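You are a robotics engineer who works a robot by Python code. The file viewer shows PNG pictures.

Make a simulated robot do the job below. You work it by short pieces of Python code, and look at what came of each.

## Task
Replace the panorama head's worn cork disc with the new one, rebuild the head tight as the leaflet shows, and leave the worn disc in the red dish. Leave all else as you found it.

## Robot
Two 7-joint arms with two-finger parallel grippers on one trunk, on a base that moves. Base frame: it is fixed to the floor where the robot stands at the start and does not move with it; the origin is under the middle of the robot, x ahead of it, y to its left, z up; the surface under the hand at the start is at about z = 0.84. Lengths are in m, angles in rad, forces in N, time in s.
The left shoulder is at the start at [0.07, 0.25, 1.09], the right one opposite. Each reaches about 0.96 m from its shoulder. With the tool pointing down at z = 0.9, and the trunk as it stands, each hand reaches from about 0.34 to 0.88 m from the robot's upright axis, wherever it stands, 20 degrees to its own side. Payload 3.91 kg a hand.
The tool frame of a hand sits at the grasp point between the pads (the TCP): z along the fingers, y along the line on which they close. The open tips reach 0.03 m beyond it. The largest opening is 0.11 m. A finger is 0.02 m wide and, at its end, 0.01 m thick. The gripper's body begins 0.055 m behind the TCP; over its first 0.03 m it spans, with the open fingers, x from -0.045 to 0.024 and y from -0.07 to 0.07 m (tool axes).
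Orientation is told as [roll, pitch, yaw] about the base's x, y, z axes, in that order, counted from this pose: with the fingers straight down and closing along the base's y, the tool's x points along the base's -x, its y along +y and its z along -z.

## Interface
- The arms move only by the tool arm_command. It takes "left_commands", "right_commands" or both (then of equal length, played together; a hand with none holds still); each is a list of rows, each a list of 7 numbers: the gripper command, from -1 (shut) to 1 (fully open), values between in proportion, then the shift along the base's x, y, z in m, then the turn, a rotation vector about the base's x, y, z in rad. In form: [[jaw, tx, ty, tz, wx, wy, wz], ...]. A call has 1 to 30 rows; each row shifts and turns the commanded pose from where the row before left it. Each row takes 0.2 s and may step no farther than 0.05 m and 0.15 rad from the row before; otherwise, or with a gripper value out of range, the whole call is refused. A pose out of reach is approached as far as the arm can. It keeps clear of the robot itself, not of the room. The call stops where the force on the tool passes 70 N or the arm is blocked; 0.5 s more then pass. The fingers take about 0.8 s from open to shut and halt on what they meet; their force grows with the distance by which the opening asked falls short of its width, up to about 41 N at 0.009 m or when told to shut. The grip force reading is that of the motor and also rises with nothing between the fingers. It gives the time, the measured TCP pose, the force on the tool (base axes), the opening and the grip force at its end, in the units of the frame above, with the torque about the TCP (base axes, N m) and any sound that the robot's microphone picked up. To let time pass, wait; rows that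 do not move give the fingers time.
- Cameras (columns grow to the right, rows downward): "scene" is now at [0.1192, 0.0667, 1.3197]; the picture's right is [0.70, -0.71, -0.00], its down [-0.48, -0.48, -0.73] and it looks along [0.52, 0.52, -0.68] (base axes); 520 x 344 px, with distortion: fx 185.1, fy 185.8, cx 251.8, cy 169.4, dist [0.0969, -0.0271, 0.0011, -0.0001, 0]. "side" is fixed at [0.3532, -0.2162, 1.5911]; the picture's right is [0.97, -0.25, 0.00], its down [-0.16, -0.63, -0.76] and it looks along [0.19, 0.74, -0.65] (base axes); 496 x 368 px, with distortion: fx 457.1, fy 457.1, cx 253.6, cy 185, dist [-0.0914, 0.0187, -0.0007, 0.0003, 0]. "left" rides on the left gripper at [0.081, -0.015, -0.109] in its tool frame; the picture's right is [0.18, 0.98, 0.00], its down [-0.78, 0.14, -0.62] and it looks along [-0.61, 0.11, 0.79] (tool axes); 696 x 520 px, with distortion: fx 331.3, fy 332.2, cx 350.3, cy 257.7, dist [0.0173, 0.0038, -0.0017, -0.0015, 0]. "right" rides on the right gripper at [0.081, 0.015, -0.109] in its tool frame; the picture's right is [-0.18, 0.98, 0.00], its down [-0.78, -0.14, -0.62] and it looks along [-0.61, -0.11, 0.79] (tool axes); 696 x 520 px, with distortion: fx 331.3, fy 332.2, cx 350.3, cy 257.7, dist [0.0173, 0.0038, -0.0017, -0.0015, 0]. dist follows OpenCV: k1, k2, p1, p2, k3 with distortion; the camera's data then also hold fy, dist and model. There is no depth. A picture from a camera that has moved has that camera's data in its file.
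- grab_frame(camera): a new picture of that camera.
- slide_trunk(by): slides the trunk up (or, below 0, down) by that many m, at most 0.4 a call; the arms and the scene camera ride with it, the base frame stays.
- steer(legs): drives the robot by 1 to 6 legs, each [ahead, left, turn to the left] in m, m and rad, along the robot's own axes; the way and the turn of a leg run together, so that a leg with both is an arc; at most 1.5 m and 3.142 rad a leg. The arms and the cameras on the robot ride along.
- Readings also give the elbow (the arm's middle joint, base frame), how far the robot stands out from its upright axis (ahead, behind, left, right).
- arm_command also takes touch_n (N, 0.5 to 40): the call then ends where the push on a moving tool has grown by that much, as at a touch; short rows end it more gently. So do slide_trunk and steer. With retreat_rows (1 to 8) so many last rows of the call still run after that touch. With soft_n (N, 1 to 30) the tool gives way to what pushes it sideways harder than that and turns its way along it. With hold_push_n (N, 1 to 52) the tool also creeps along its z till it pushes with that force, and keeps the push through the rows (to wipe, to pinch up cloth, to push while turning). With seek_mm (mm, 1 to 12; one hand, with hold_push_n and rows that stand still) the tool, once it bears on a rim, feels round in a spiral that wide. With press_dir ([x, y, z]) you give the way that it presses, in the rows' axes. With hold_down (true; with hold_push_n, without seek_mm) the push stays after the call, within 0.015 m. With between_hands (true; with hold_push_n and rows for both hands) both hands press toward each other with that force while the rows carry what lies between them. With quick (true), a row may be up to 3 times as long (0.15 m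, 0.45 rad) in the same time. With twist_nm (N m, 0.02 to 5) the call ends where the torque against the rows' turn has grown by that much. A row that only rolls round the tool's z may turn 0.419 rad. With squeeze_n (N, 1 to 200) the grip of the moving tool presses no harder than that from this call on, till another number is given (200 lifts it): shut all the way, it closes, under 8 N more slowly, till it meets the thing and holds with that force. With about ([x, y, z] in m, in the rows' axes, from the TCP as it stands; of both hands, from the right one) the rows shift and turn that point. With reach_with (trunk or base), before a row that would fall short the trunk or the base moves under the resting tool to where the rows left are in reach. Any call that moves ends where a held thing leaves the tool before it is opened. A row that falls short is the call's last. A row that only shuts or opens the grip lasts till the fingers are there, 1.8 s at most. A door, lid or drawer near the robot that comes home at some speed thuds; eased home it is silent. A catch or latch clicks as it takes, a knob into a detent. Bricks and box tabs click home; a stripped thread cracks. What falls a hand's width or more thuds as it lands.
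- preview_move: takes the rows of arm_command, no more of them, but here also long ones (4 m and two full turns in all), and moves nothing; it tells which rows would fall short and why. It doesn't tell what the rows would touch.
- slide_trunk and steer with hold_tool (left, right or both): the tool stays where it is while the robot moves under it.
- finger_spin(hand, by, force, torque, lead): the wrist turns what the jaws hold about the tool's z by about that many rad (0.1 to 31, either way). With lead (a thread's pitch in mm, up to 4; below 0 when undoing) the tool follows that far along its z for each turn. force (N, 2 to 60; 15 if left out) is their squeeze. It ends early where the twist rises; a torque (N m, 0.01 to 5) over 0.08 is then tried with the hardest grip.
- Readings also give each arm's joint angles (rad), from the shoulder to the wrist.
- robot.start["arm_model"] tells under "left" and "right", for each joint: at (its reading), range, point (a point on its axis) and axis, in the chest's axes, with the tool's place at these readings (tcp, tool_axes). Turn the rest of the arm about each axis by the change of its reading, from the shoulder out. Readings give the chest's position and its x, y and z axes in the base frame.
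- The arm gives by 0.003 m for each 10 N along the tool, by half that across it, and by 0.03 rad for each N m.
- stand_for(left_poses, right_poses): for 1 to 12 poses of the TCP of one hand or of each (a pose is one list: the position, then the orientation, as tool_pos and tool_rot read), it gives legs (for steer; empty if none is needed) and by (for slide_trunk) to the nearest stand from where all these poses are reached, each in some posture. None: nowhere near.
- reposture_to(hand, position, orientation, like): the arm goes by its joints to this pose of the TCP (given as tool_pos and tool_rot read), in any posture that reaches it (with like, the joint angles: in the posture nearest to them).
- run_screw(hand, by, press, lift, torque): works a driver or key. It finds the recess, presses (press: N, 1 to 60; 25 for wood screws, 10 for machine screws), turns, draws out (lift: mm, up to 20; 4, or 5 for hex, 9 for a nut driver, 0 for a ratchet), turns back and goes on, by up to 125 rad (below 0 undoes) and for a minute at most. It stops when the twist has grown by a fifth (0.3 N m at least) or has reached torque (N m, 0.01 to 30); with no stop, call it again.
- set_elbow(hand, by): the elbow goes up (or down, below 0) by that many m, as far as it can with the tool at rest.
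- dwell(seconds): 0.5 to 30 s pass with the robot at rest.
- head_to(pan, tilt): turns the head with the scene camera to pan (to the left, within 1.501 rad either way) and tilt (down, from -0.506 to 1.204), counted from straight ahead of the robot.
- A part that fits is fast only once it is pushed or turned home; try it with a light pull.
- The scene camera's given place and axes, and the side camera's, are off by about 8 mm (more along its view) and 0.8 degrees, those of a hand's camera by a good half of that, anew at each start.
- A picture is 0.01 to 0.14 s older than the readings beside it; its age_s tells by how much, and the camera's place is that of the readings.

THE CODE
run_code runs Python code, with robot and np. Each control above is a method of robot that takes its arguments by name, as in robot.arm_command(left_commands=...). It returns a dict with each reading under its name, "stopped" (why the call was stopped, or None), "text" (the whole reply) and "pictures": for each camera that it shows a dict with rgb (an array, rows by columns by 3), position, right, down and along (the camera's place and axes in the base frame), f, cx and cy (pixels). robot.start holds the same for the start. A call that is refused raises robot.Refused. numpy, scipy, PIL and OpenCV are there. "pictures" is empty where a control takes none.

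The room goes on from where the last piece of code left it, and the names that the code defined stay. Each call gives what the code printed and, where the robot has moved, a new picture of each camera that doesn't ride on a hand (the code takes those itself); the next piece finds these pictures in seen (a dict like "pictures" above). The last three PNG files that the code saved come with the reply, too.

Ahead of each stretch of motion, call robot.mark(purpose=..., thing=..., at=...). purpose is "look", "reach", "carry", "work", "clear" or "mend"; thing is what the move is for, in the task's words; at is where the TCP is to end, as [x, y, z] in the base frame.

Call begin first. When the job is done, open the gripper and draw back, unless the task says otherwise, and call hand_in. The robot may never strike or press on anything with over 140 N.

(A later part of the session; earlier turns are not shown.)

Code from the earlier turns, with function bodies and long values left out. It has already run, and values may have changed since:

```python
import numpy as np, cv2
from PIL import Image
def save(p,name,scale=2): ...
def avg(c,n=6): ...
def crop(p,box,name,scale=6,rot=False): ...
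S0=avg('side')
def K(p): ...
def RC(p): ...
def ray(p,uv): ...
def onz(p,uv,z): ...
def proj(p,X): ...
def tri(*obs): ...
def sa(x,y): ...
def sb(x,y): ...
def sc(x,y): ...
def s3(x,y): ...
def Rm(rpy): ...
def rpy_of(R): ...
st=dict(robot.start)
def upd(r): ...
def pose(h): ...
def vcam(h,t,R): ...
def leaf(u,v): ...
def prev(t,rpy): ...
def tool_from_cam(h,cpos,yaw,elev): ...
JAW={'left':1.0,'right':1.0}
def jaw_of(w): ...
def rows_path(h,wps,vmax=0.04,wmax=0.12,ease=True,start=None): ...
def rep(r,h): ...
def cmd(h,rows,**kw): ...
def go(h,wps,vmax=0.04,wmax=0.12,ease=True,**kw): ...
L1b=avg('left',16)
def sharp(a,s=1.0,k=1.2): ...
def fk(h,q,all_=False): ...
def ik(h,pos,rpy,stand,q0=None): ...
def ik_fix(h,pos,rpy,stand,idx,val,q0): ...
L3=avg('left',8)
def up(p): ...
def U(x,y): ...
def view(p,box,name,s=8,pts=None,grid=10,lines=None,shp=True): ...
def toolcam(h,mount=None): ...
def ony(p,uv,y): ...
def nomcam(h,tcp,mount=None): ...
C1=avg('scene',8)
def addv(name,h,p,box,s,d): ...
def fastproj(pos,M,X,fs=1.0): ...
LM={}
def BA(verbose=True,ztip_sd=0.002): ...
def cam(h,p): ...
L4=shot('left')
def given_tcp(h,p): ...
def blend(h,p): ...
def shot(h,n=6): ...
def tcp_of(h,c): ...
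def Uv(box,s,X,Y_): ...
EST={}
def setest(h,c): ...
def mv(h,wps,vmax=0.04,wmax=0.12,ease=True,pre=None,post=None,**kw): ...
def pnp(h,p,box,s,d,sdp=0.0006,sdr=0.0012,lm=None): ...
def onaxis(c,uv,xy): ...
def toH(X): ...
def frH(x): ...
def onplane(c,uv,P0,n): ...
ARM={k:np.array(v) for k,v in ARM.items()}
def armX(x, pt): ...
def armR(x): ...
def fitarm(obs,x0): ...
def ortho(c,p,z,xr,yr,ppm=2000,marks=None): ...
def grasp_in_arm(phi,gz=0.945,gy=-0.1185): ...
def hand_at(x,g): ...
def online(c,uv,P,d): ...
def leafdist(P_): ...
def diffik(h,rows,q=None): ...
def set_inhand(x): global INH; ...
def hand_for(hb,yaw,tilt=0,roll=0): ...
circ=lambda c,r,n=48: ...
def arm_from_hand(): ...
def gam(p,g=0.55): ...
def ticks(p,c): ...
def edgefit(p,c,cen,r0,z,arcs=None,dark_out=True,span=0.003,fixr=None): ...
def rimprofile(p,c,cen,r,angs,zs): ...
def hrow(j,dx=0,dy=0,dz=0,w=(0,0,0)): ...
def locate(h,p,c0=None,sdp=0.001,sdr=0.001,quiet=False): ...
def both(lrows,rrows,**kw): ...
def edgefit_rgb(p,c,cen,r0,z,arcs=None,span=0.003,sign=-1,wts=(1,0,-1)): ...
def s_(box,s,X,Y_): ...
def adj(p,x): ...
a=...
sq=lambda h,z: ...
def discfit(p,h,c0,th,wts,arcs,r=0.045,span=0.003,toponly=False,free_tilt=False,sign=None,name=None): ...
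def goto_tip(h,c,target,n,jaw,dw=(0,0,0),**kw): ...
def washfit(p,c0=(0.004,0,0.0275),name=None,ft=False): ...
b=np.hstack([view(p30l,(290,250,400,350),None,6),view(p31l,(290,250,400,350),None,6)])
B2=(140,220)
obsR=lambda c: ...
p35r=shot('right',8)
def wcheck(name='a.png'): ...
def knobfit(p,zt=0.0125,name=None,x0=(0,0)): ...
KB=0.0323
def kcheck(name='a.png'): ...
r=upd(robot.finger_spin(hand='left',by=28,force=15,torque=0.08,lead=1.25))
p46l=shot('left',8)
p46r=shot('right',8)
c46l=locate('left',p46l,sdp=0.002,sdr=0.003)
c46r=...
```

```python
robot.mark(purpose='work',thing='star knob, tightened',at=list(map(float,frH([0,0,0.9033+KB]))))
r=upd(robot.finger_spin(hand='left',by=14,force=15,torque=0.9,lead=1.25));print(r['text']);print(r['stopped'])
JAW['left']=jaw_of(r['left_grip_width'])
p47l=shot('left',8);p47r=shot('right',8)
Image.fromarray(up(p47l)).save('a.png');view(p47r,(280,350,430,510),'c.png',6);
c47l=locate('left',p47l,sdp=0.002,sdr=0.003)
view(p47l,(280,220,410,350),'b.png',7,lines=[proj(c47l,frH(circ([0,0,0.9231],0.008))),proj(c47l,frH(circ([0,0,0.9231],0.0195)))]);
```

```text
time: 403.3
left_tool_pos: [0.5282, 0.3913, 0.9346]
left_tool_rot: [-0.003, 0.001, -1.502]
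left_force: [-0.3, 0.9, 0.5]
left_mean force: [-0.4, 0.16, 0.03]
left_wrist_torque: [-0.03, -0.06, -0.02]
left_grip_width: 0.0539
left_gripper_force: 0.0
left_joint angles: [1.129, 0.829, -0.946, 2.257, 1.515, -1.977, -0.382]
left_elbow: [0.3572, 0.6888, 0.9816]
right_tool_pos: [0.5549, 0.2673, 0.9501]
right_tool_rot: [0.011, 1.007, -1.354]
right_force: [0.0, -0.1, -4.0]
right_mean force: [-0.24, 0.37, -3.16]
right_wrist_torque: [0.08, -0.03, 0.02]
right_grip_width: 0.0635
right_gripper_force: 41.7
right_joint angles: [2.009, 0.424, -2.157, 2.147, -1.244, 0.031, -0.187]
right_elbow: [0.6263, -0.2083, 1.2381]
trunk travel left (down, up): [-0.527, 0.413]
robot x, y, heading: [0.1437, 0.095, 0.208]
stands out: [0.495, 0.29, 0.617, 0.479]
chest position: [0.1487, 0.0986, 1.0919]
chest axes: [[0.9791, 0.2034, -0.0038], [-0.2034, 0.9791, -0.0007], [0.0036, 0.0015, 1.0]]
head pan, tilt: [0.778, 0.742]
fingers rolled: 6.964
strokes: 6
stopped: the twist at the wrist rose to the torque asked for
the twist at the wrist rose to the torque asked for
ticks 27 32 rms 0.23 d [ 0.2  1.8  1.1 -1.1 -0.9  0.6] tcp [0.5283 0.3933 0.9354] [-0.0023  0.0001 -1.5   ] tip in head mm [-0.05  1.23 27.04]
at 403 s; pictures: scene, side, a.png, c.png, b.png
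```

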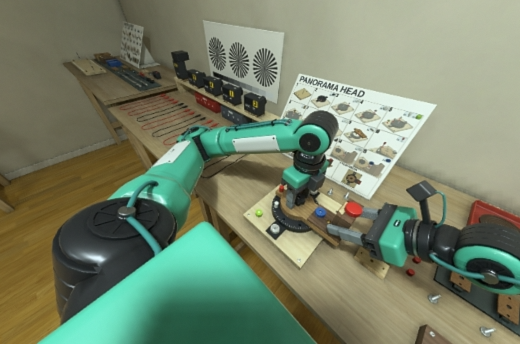

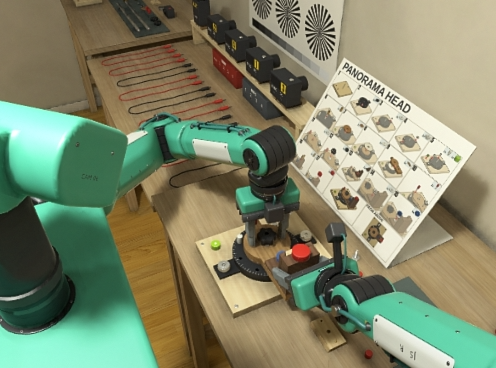

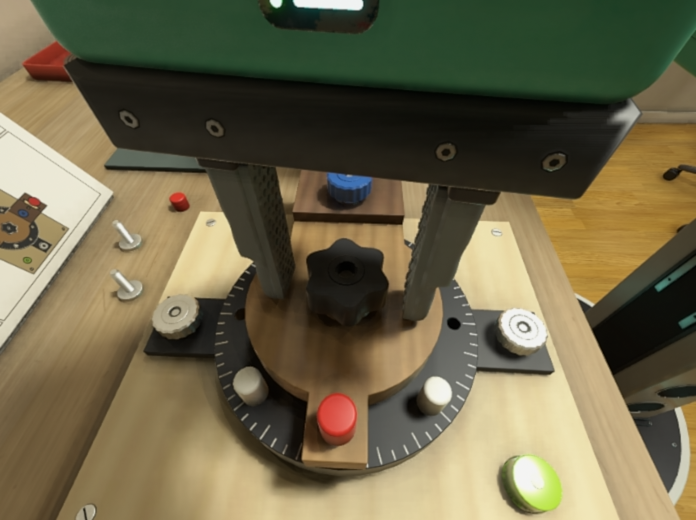

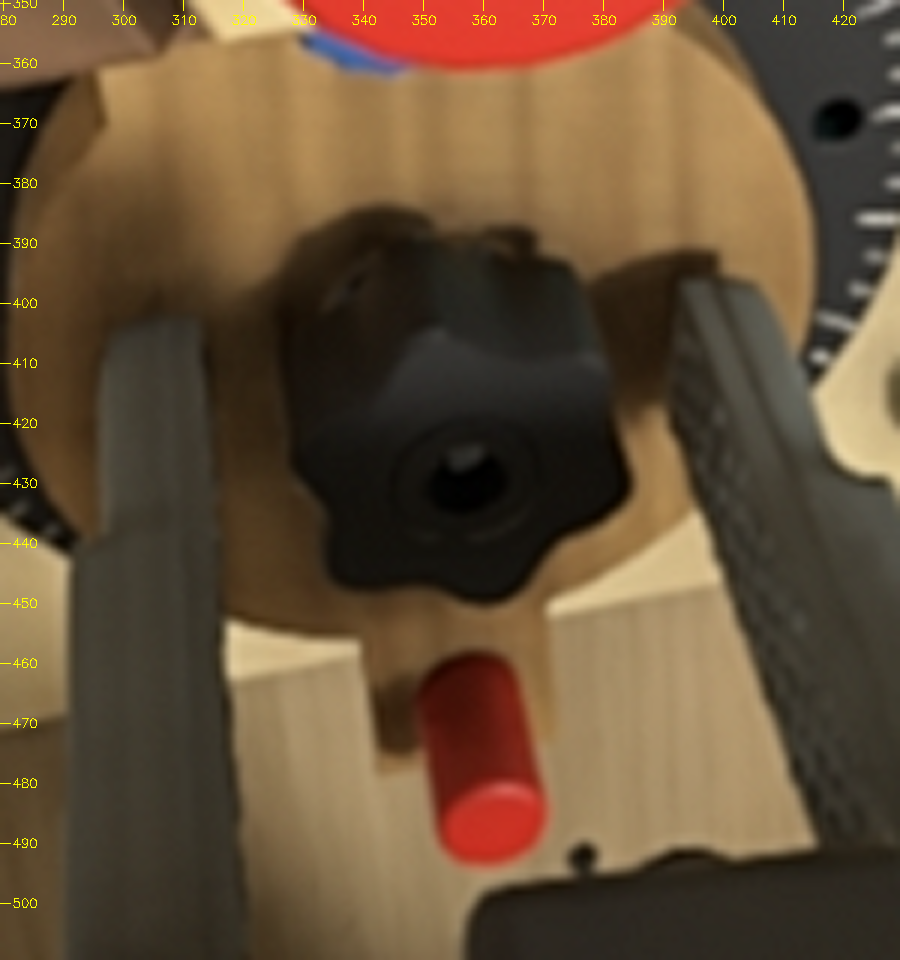

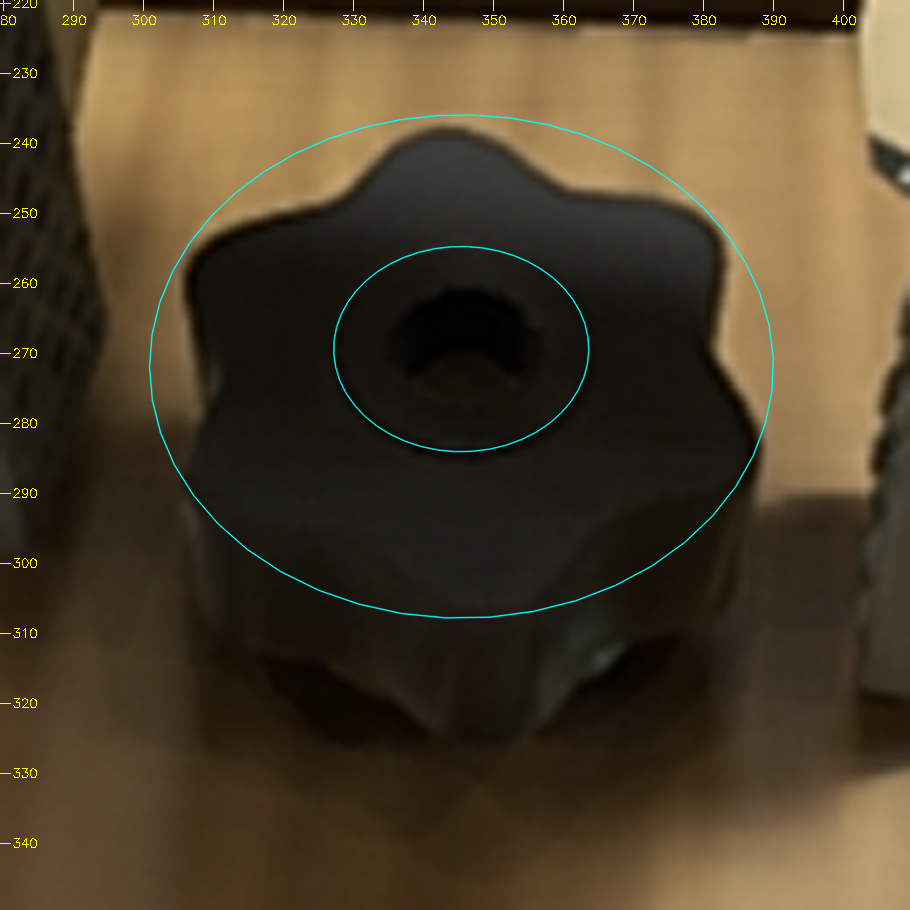

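```python
pics={k:v for k,v in globals().items() if isinstance(v,dict) and 'rgb' in v}
print([(k,v['rgb'].shape[1],toH(v['position']).round(2).tolist()) for k,v in pics.items() if not k.startswith('c')][:60])
```

```text
[('S0', 496, [-0.29, -0.56, 1.59]), ('C0', 520, [-0.47, -0.24, 1.32]), ('L0', 696, [-0.17, 0.17, 1.2]), ('R0', 696, [-0.1, -0.31, 1.18]), ('p', 696, [-0.08, -0.01, 1.02]), ('L1', 696, [0.03, 0.08, 1.13]), ('L1b', 696, [0.03, 0.08, 1.13]), ('L2', 696, [-0.08, -0.02, 1.17]), ('L3', 696, [-0.08, -0.02, 1.17]), ('tc', 696, [-0.52, -0.31, -0.11]), ('pr', 696, [-0.08, 0.02, 1.02]), ('C1', 520, [-0.32, -0.15, 1.32]), ('S1', 496, [-0.29, -0.56, 1.59]), ('R1', 696, [-0.1, -0.31, 1.18]), ('L4', 696, [-0.08, -0.01, 1.08]), ('L5', 696, [-0.08, -0.02, 1.04]), ('L6', 696, [-0.08, -0.02, 1.05]), ('L7', 696, [-0.01, -0.08, 1.06]), ('S2', 496, [-0.29, -0.56, 1.59]), ('C2', 520, [-0.32, -0.15, 1.32]), ('R2', 696, [-0.1, -0.31, 1.18]), ('L8', 696, [-0.06, 0.15, 0.99]), ('S3', 496, [-0.29, -0.56, 1.59]), ('C3', 520, [-0.32, -0.15, 1.31]), ('L9', 696, [-0.05, -0.04, 1.1]), ('L10', 696, [-0.05, -0.02, 1.06]), ('L11', 696, [-0.06, -0.02, 1.11]), ('L12', 696, [-0.06, 0.15, 0.98]), ('L13', 696, [-0.08, 0.15, 1.1]), ('tcl', 696, [-0.52, -0.31, -0.1]), ('R3', 696, [0.13, -0.22, 1.16]), ('R4', 696, [0.16, -0.17, 1.07]), ('R5', 696, [0.16, -0.16, 1.03]), ('R6', 696, [0.16, -0.16, 1.03]), ('L14', 696, [-0.08, 0.15, 1.1]), ('R7', 696, [0.1, -0.14, 1.09]), ('L15', 696, [-0.08, 0.15, 1.1]), ('R8', 696, [0.01, -0.32, 1.06]), ('L16', 696, [-0.08, 0.15, 1.1]), ('R9', 696, [0.01, -0.31, 1.03]), ('R10', 696, [-0.08, -0.23, 1.15]), ('R10b', 696, [-0.08, -0.23, 1.15]), ('L17', 696, [-0.08, 0.15, 1.1]), ('L18', 696, [-0.08, -0.02, 1.03]), ('L19', 696, [-0.08, -0.01, 1.02]), ('L20', 696, [-0.08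, -0.01, 1.02]), ('L21', 696, [-0.08, -0.01, 1.02]), ('L22', 696, [-0.08, -0.02, 1.02]), ('L23', 696, [-0.08, -0.02, 1.03]), ('Rx', 696, [-0.08, -0.23, 1.15]), ('L24', 696, [-0.08, -0.01, 1.07]), ('R11', 696, [-0.08, 0.01, 1.03]), ('L25', 696, [-0.08, 0.17, 1.09]), ('R12', 696, [-0.08, 0.02, 1.02]), ('R13', 696, [-0.08, 0.01, 1.02]), ('R14', 696, [-0.08, 0.01, 1.03]), ('C4', 520, [-0.32, -0.14, 1.32]), ('C0c', 520, [-0.47, -0.23, 1.32]), ('R15', 696, [0.31, -0.34, 1.03]), ('L26', 696, [-0.08, 0.17, 1.09])]
at 403 s; pictures: none, as the robot has not moved
```

```python
L4_=dict(L4)
cL4=locate('left',L4) if 'tcp' in L4 else L4
a=gam(ortho(cL4,L4,0.9231,(-0.04,0.04),(-0.04,0.07),6000),0.6) if gam.__code__.co_argcount>1 else ortho(cL4,L4,0.9231,(-0.04,0.04),(-0.04,0.07),6000)
b=gam(ortho(c47l,p47l,0.9231,(-0.04,0.04),(-0.04,0.07),6000),0.6) if gam.__code__.co_argcount>1 else ortho(c47l,p47l,0.9231,(-0.04,0.04),(-0.04,0.07),6000)
Image.fromarray(np.hstack([a,b])).save('a.png')
Image.fromarray(cv2.resize(np.ascontiguousarray(up(L1b)),None,fx=2,fy=2,interpolation=cv2.INTER_CUBIC)).save('b.png')
Image.fromarray(cv2.resize(np.ascontiguousarray(up(L3)),None,fx=2,fy=2,interpolation=cv2.INTER_CUBIC)).save('c.png')
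```

```text
ticks 26 26 rms 0.24 d [-0.4 -0.1 -0.3 -0.4 -0.2  1.3] tcp [0.5299 0.3931 0.9696] [0.0012 0.0027 0.1951] tip in head mm [ 1.46  0.74 61.25]
Traceback (most recent call last):
  File "code124", line 3, in <module>
    a=gam(ortho(cL4,L4,0.9231,(-0.04,0.04),(-0.04,0.07),6000),0.6) if gam.__code__.co_argcount>1 else ortho(cL4,L4,0.9231,(-0.04,0.04),(-0.04,0.07),6000)
      ~~~^^^^^^^^^^^^^^^^^^^^^^^^^^^^^^^^^^^^^^^^^^^^^^^^^^^^^^^^^
  File "code56", line 4, in gam
    q=dict(p);q['rgb']=(255*(p['rgb']/255.)**g).astype(np.uint8);return q
ValueError: dictionary update sequence element #0 has length 661; 2 is required
at 403 s; pictures: none, as the robot has not moved
```

```python
a=ortho(cL4,gam(L4,0.6),0.9231,(-0.04,0.04),(-0.04,0.07),6000)
b=ortho(c47l,gam(p47l,0.6),0.9231,(-0.04,0.04),(-0.04,0.07),6000)
Image.fromarray(np.hstack([a,b])).save('a.png')
Image.fromarray(cv2.resize(np.ascontiguousarray(up(L1b)),None,fx=2,fy=2,interpolation=cv2.INTER_CUBIC)).save('b.png')
Image.fromarray(cv2.resize(np.ascontiguousarray(up(L3)),None,fx=2,fy=2,interpolation=cv2.INTER_CUBIC)).save('c.png')
```

```text
at 403 s; pictures: a.png, b.png, c.png
```

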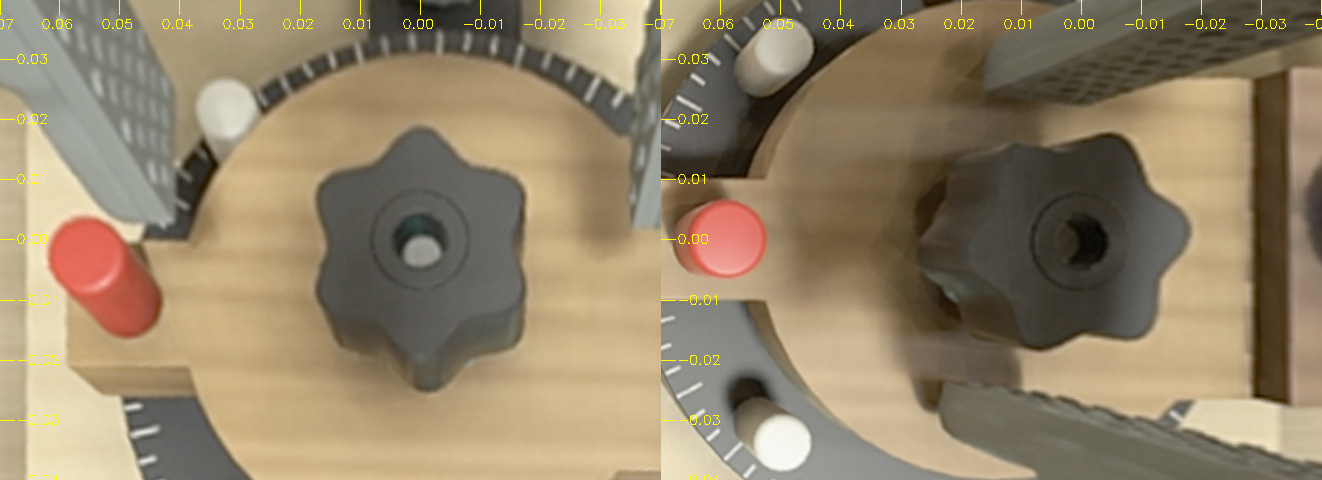

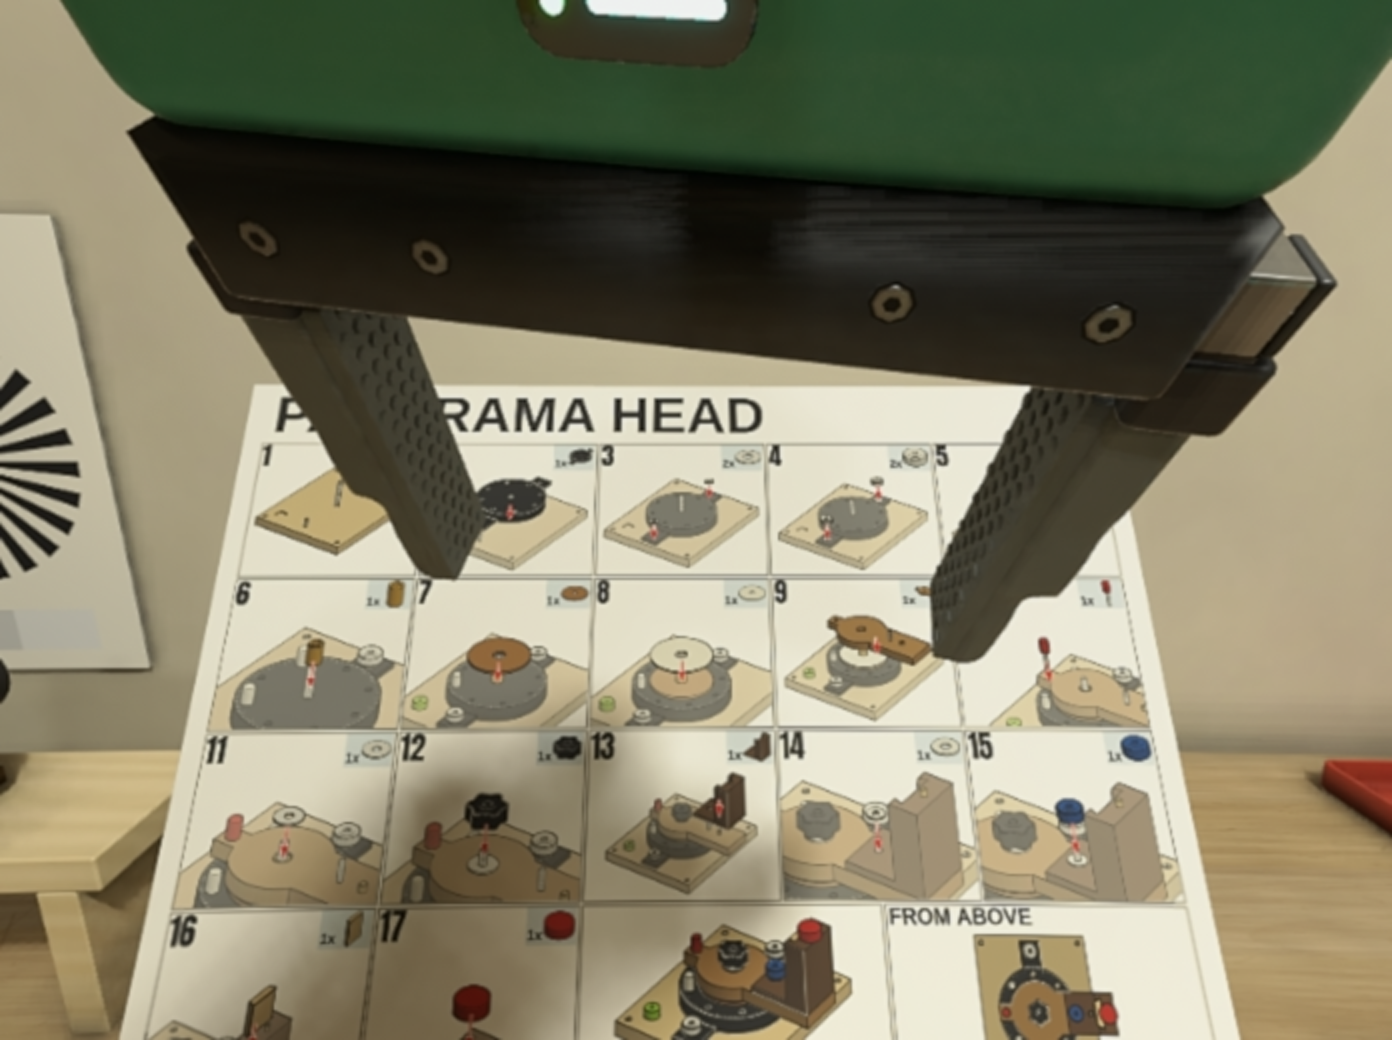

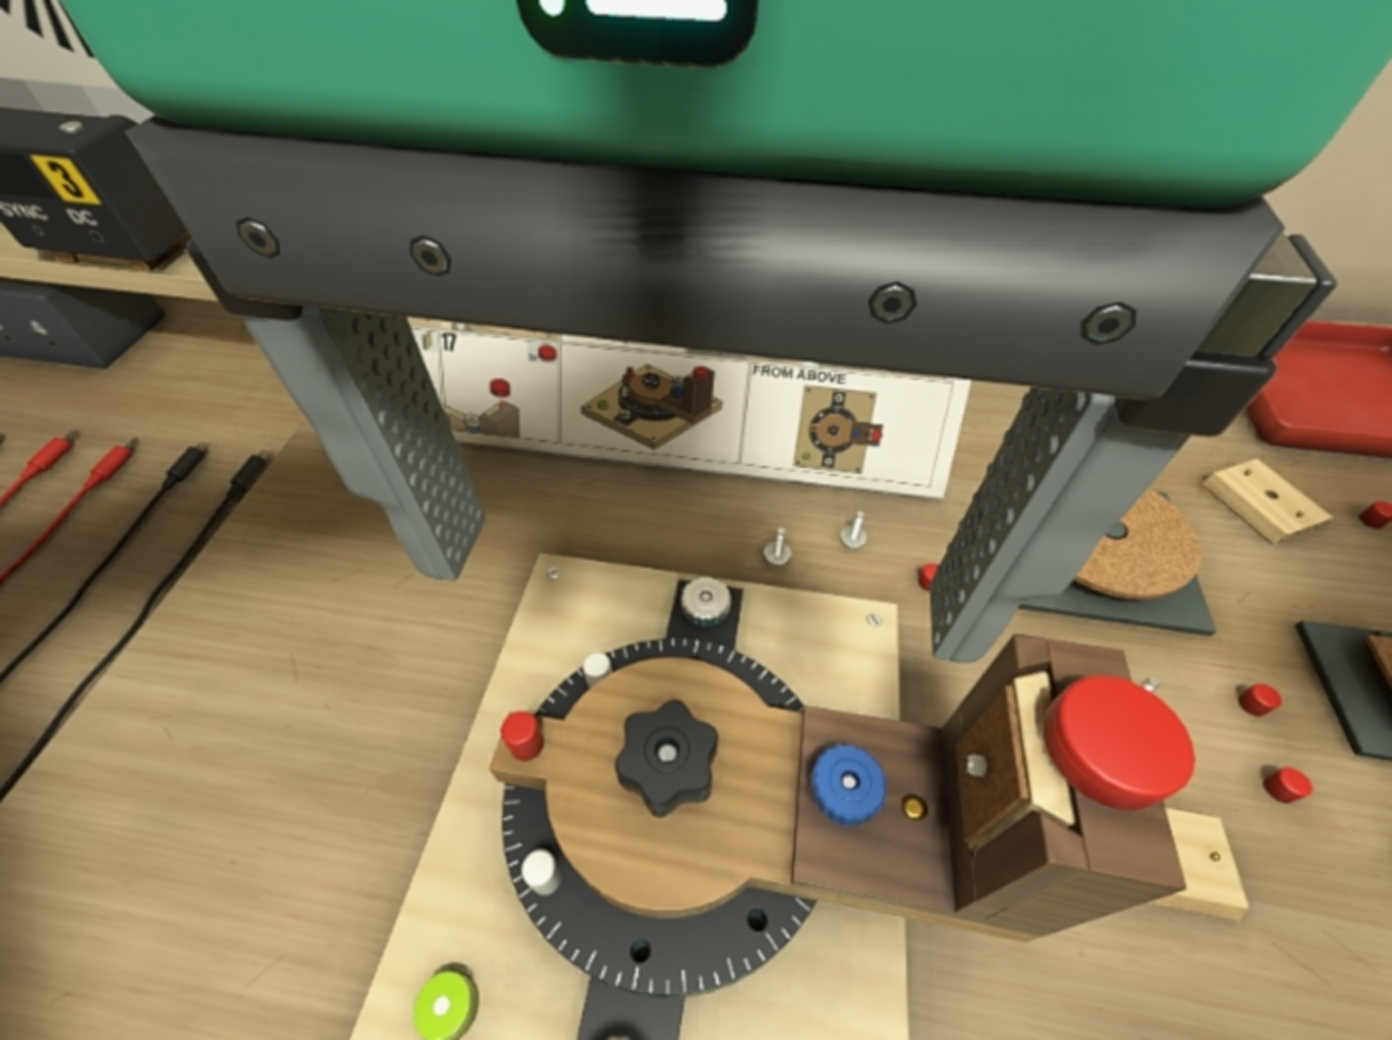

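```python
EST['left']=pose('left');EST['right']=pose('right')
tR,RR_=EST['right'];tL,RL_=EST['left']
endR=tR-RR_[:,2]*0.13+np.array([0,0,0.01]);endL=frH([-0.02,0.19,1.03])
j85=jaw_of(0.085);jr0=JAW['right'];JAW['right']=j85
rr=rows_path('right',[(tR-RR_[:,2]*0.05,RR_,j85),(endR,RR_,1.0)],0.022,0.1,start=EST['right']);JAW['right']=jr0
lr=rows_path('left',[(tL+[0,0,0.045],RL_,JAW['left']),(frH([-0.004,0.04,1.015]),Rm([0,0,-1.3]),jaw_of(0.075)),(endL,Rm([0,0,-0.6]),1.0)],0.03,0.13,start=EST['left'])
n=max(len(lr),len(rr));print(len(lr),len(rr))
print(robot.preview_move(left_commands=lr+[[1,0,0,0,0,0,0]]*(n-len(lr)),right_commands=rr+[[1,0,0,0,0,0,0]]*(n-len(rr)))['text'])
robot.mark(purpose='clear',thing='panorama head',at=list(map(float,endR)))
cmd('right',[[j85,0,0,0,0,0,0]])
p48l=shot('left',6);c48l=locate('left',p48l,sdp=0.002,sdr=0.003)
view(p48l,(200,160,500,490),'a.png',3.0 if False else 3,pts=[proj(c48l,armX(np.zeros(6),ARM[k]))[0] for k in ['tail','tailB','pin','footF','footB','blue']]+[proj(c48l,LM[k])[0] for k in ['stopF','stopB','knob']]);
```

```text
10 8
every row is in reach
t 403.9 stop None | pos [0.5545, 0.2668, 0.9505] rot [0.009, 1.007, -1.356] F [0.4, -0.6, 0.4] T [-0.06, 0.02, -0.03] w 0.0845 gf 0.0
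    right joints allow a turn about the tool's z of: [5.76, -4.363]
ticks 28 31 rms 0.3 d [ 0.1  1.8  1.1 -1.7 -2.6  1.3] tcp [0.5282 0.3932 0.9355] [-0.0005 -0.0007 -1.4993] tip in head mm [-0.15  1.15 27.14]
at 404 s; pictures: scene, side, a.png
```

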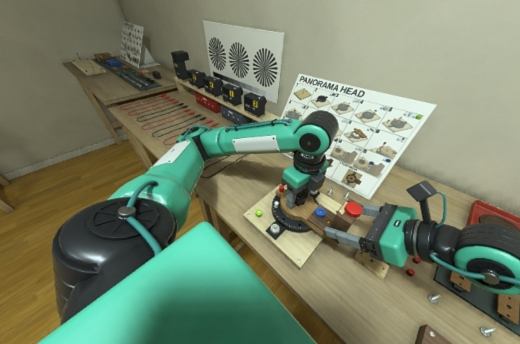

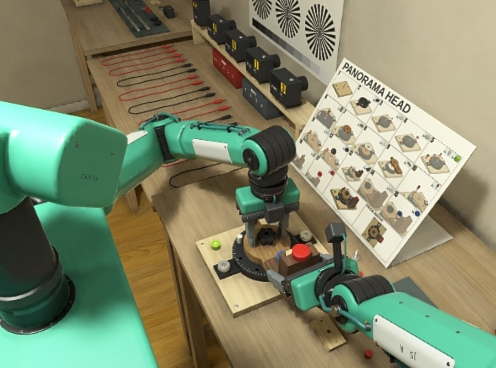

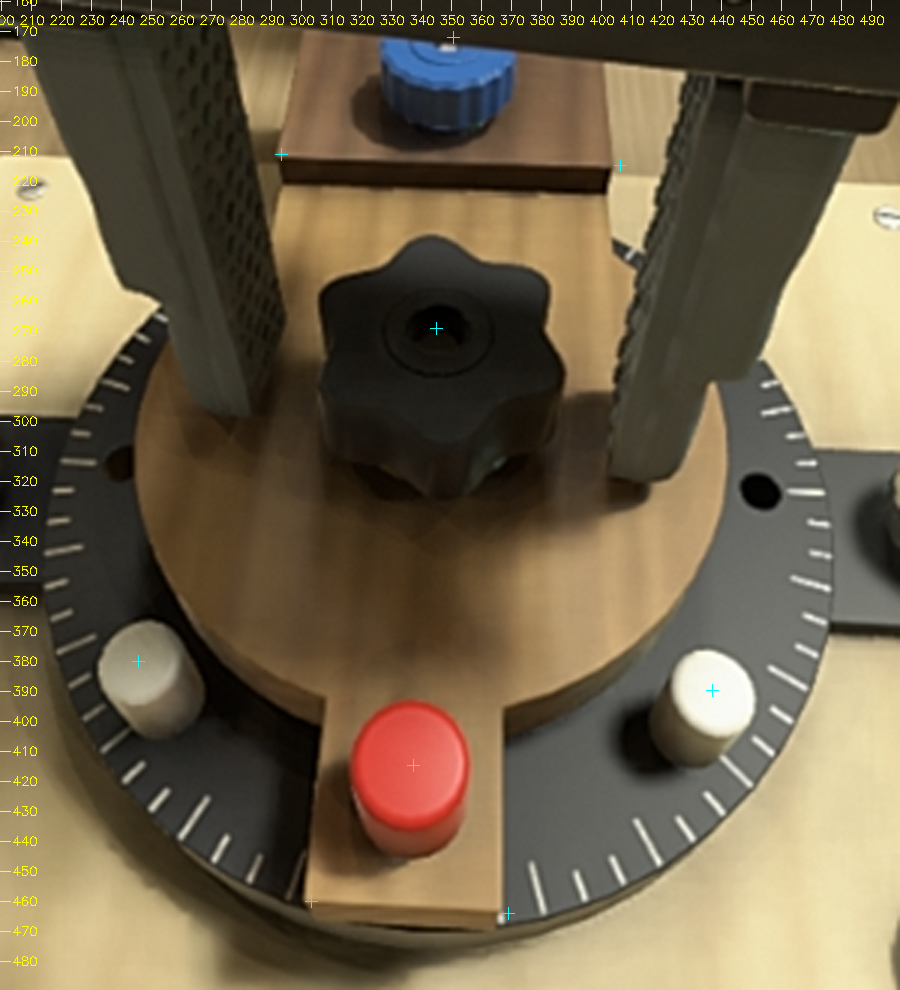

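```python
r=both(lr,rr)
print(st['left_elbow'],st['right_elbow'])
sF=avg('side',8);cF=avg('scene',8);p49r=shot('right',6);p49l=shot('left',6)
Image.fromarray(np.vstack([cv2.resize(S0['rgb'][140:368,120:496],None,fx=3,fy=3,interpolation=cv2.INTER_CUBIC),cv2.resize(sF['rgb'][140:368,120:496],None,fx=3,fy=3,interpolation=cv2.INTER_CUBIC)])).save('a.png')
Image.fromarray(np.vstack([cv2.resize(C1['rgb'][130:344,200:520],None,fx=3.5,fy=3.5,interpolation=cv2.INTER_CUBIC),cv2.resize(cF['rgb'][130:344,200:520],None,fx=3.5,fy=3.5,interpolation=cv2.INTER_CUBIC)])).save('b.png')
Image.fromarray(np.hstack([up(p49l),up(p49r)])).save('c.png')
```

```text
t 406.5 stop None | pos [0.47, 0.574, 1.0299] rot [-0.003, 0.0, -0.598] F [-0.2, 0.1, 0.1] T [-0.01, 0.0, 0.0] w 0.11 gf 0.1
    left joints allow a turn about the tool's z of: [2.967, -2.967] / right joints allow a turn about the tool's z of: [5.061, -2.618]
t 406.5 stop None | pos [0.5769, 0.1586, 1.0292] rot [0.01, 1.005, -1.358] F [0.0, -1.0, 0.1] T [0.01, 0.01, 0.01] w 0.1097 gf 0.0
    left joints allow a turn about the tool's z of: [2.967, -2.967] / right joints allow a turn about the tool's z of: [5.061, -2.618]
[0.1725, 0.7542, 1.0992] [0.5753, -0.3669, 1.17]
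at 406 s; pictures: scene, side, a.png, b.png, c.png
```

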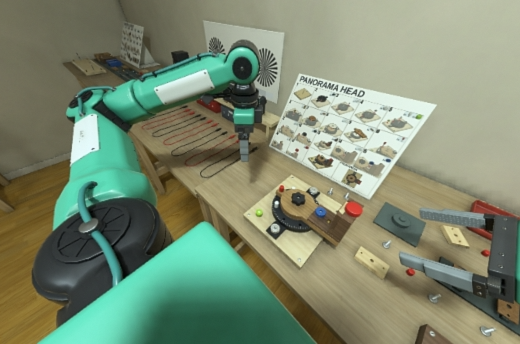

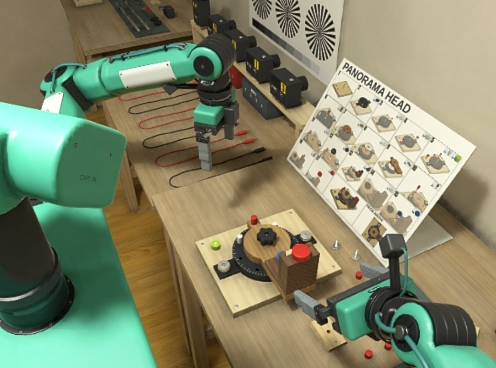

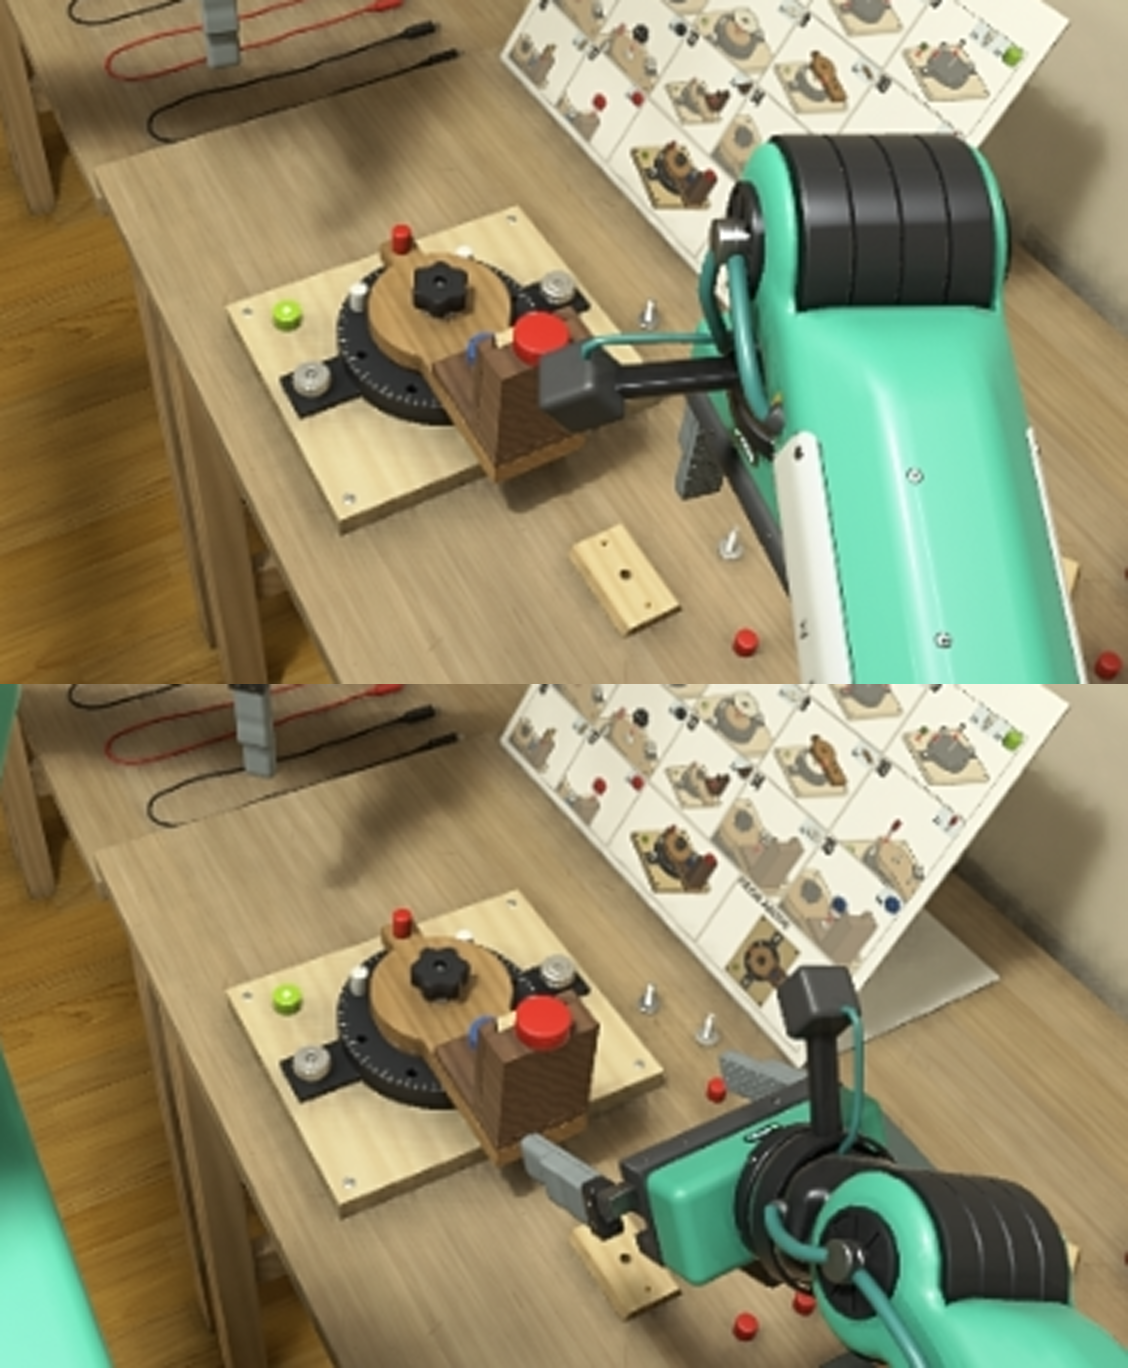

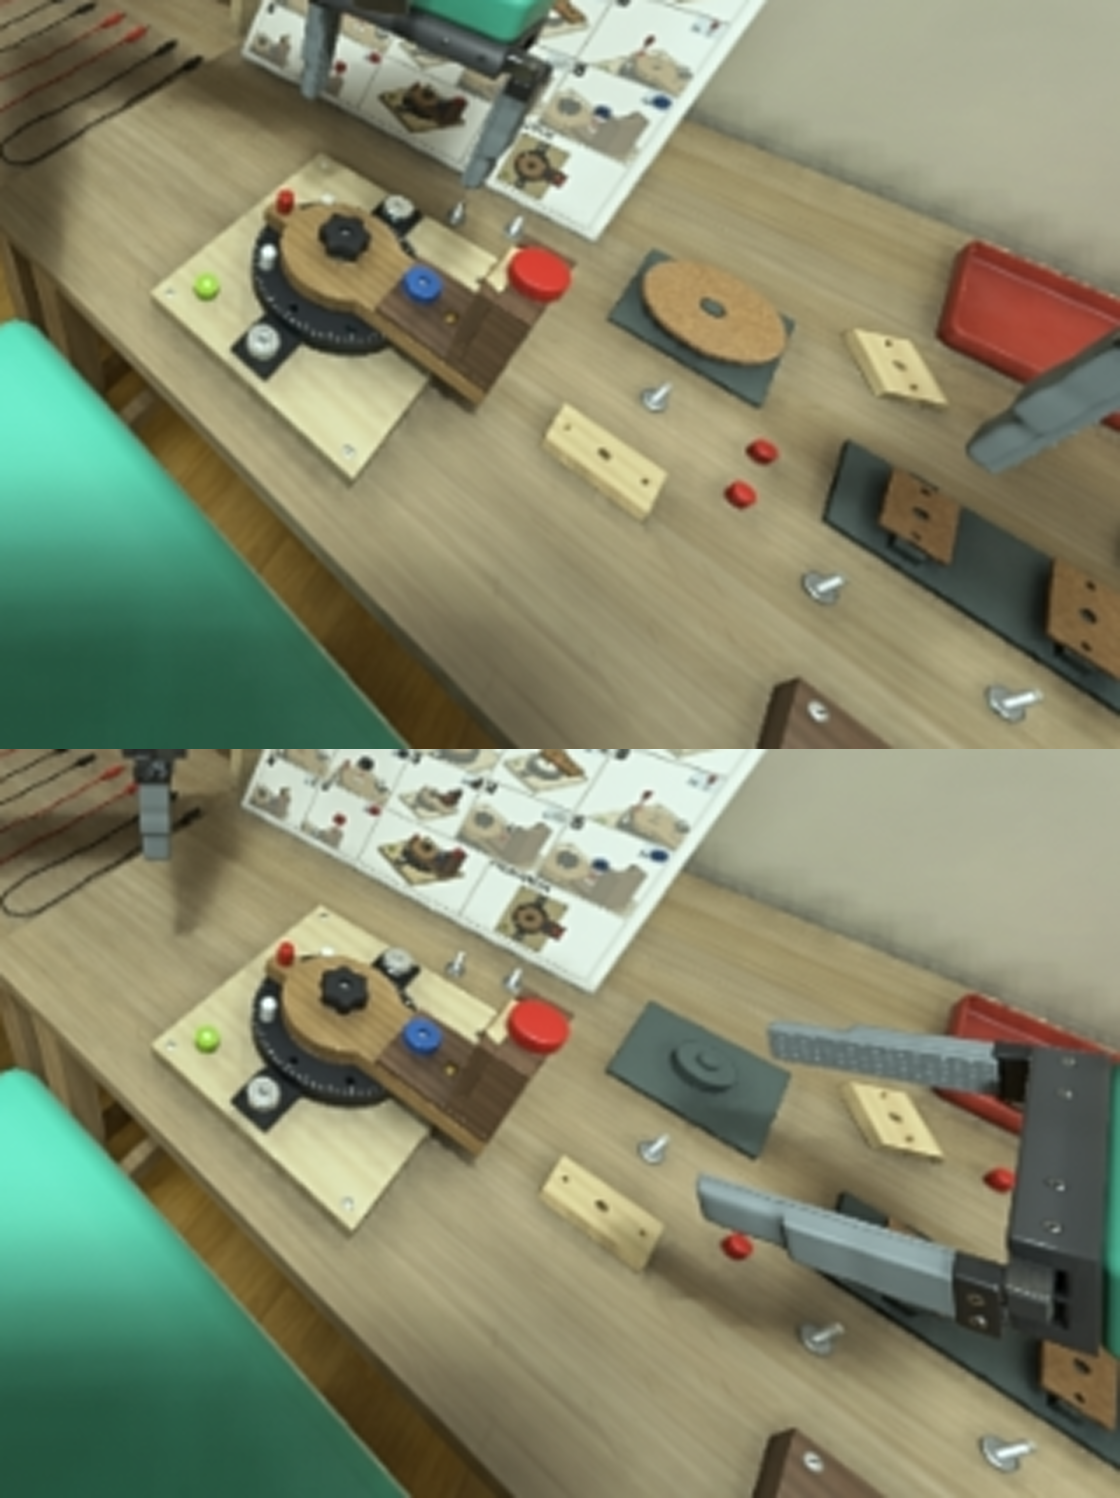

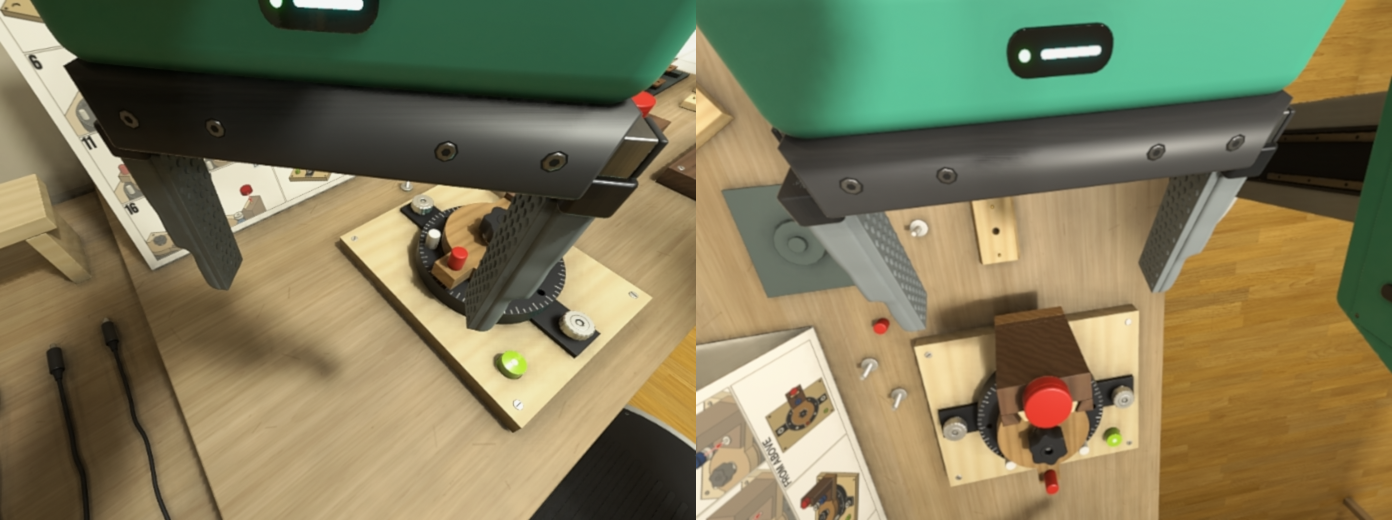

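Request:
hand_in()

```text
Handed in.
```

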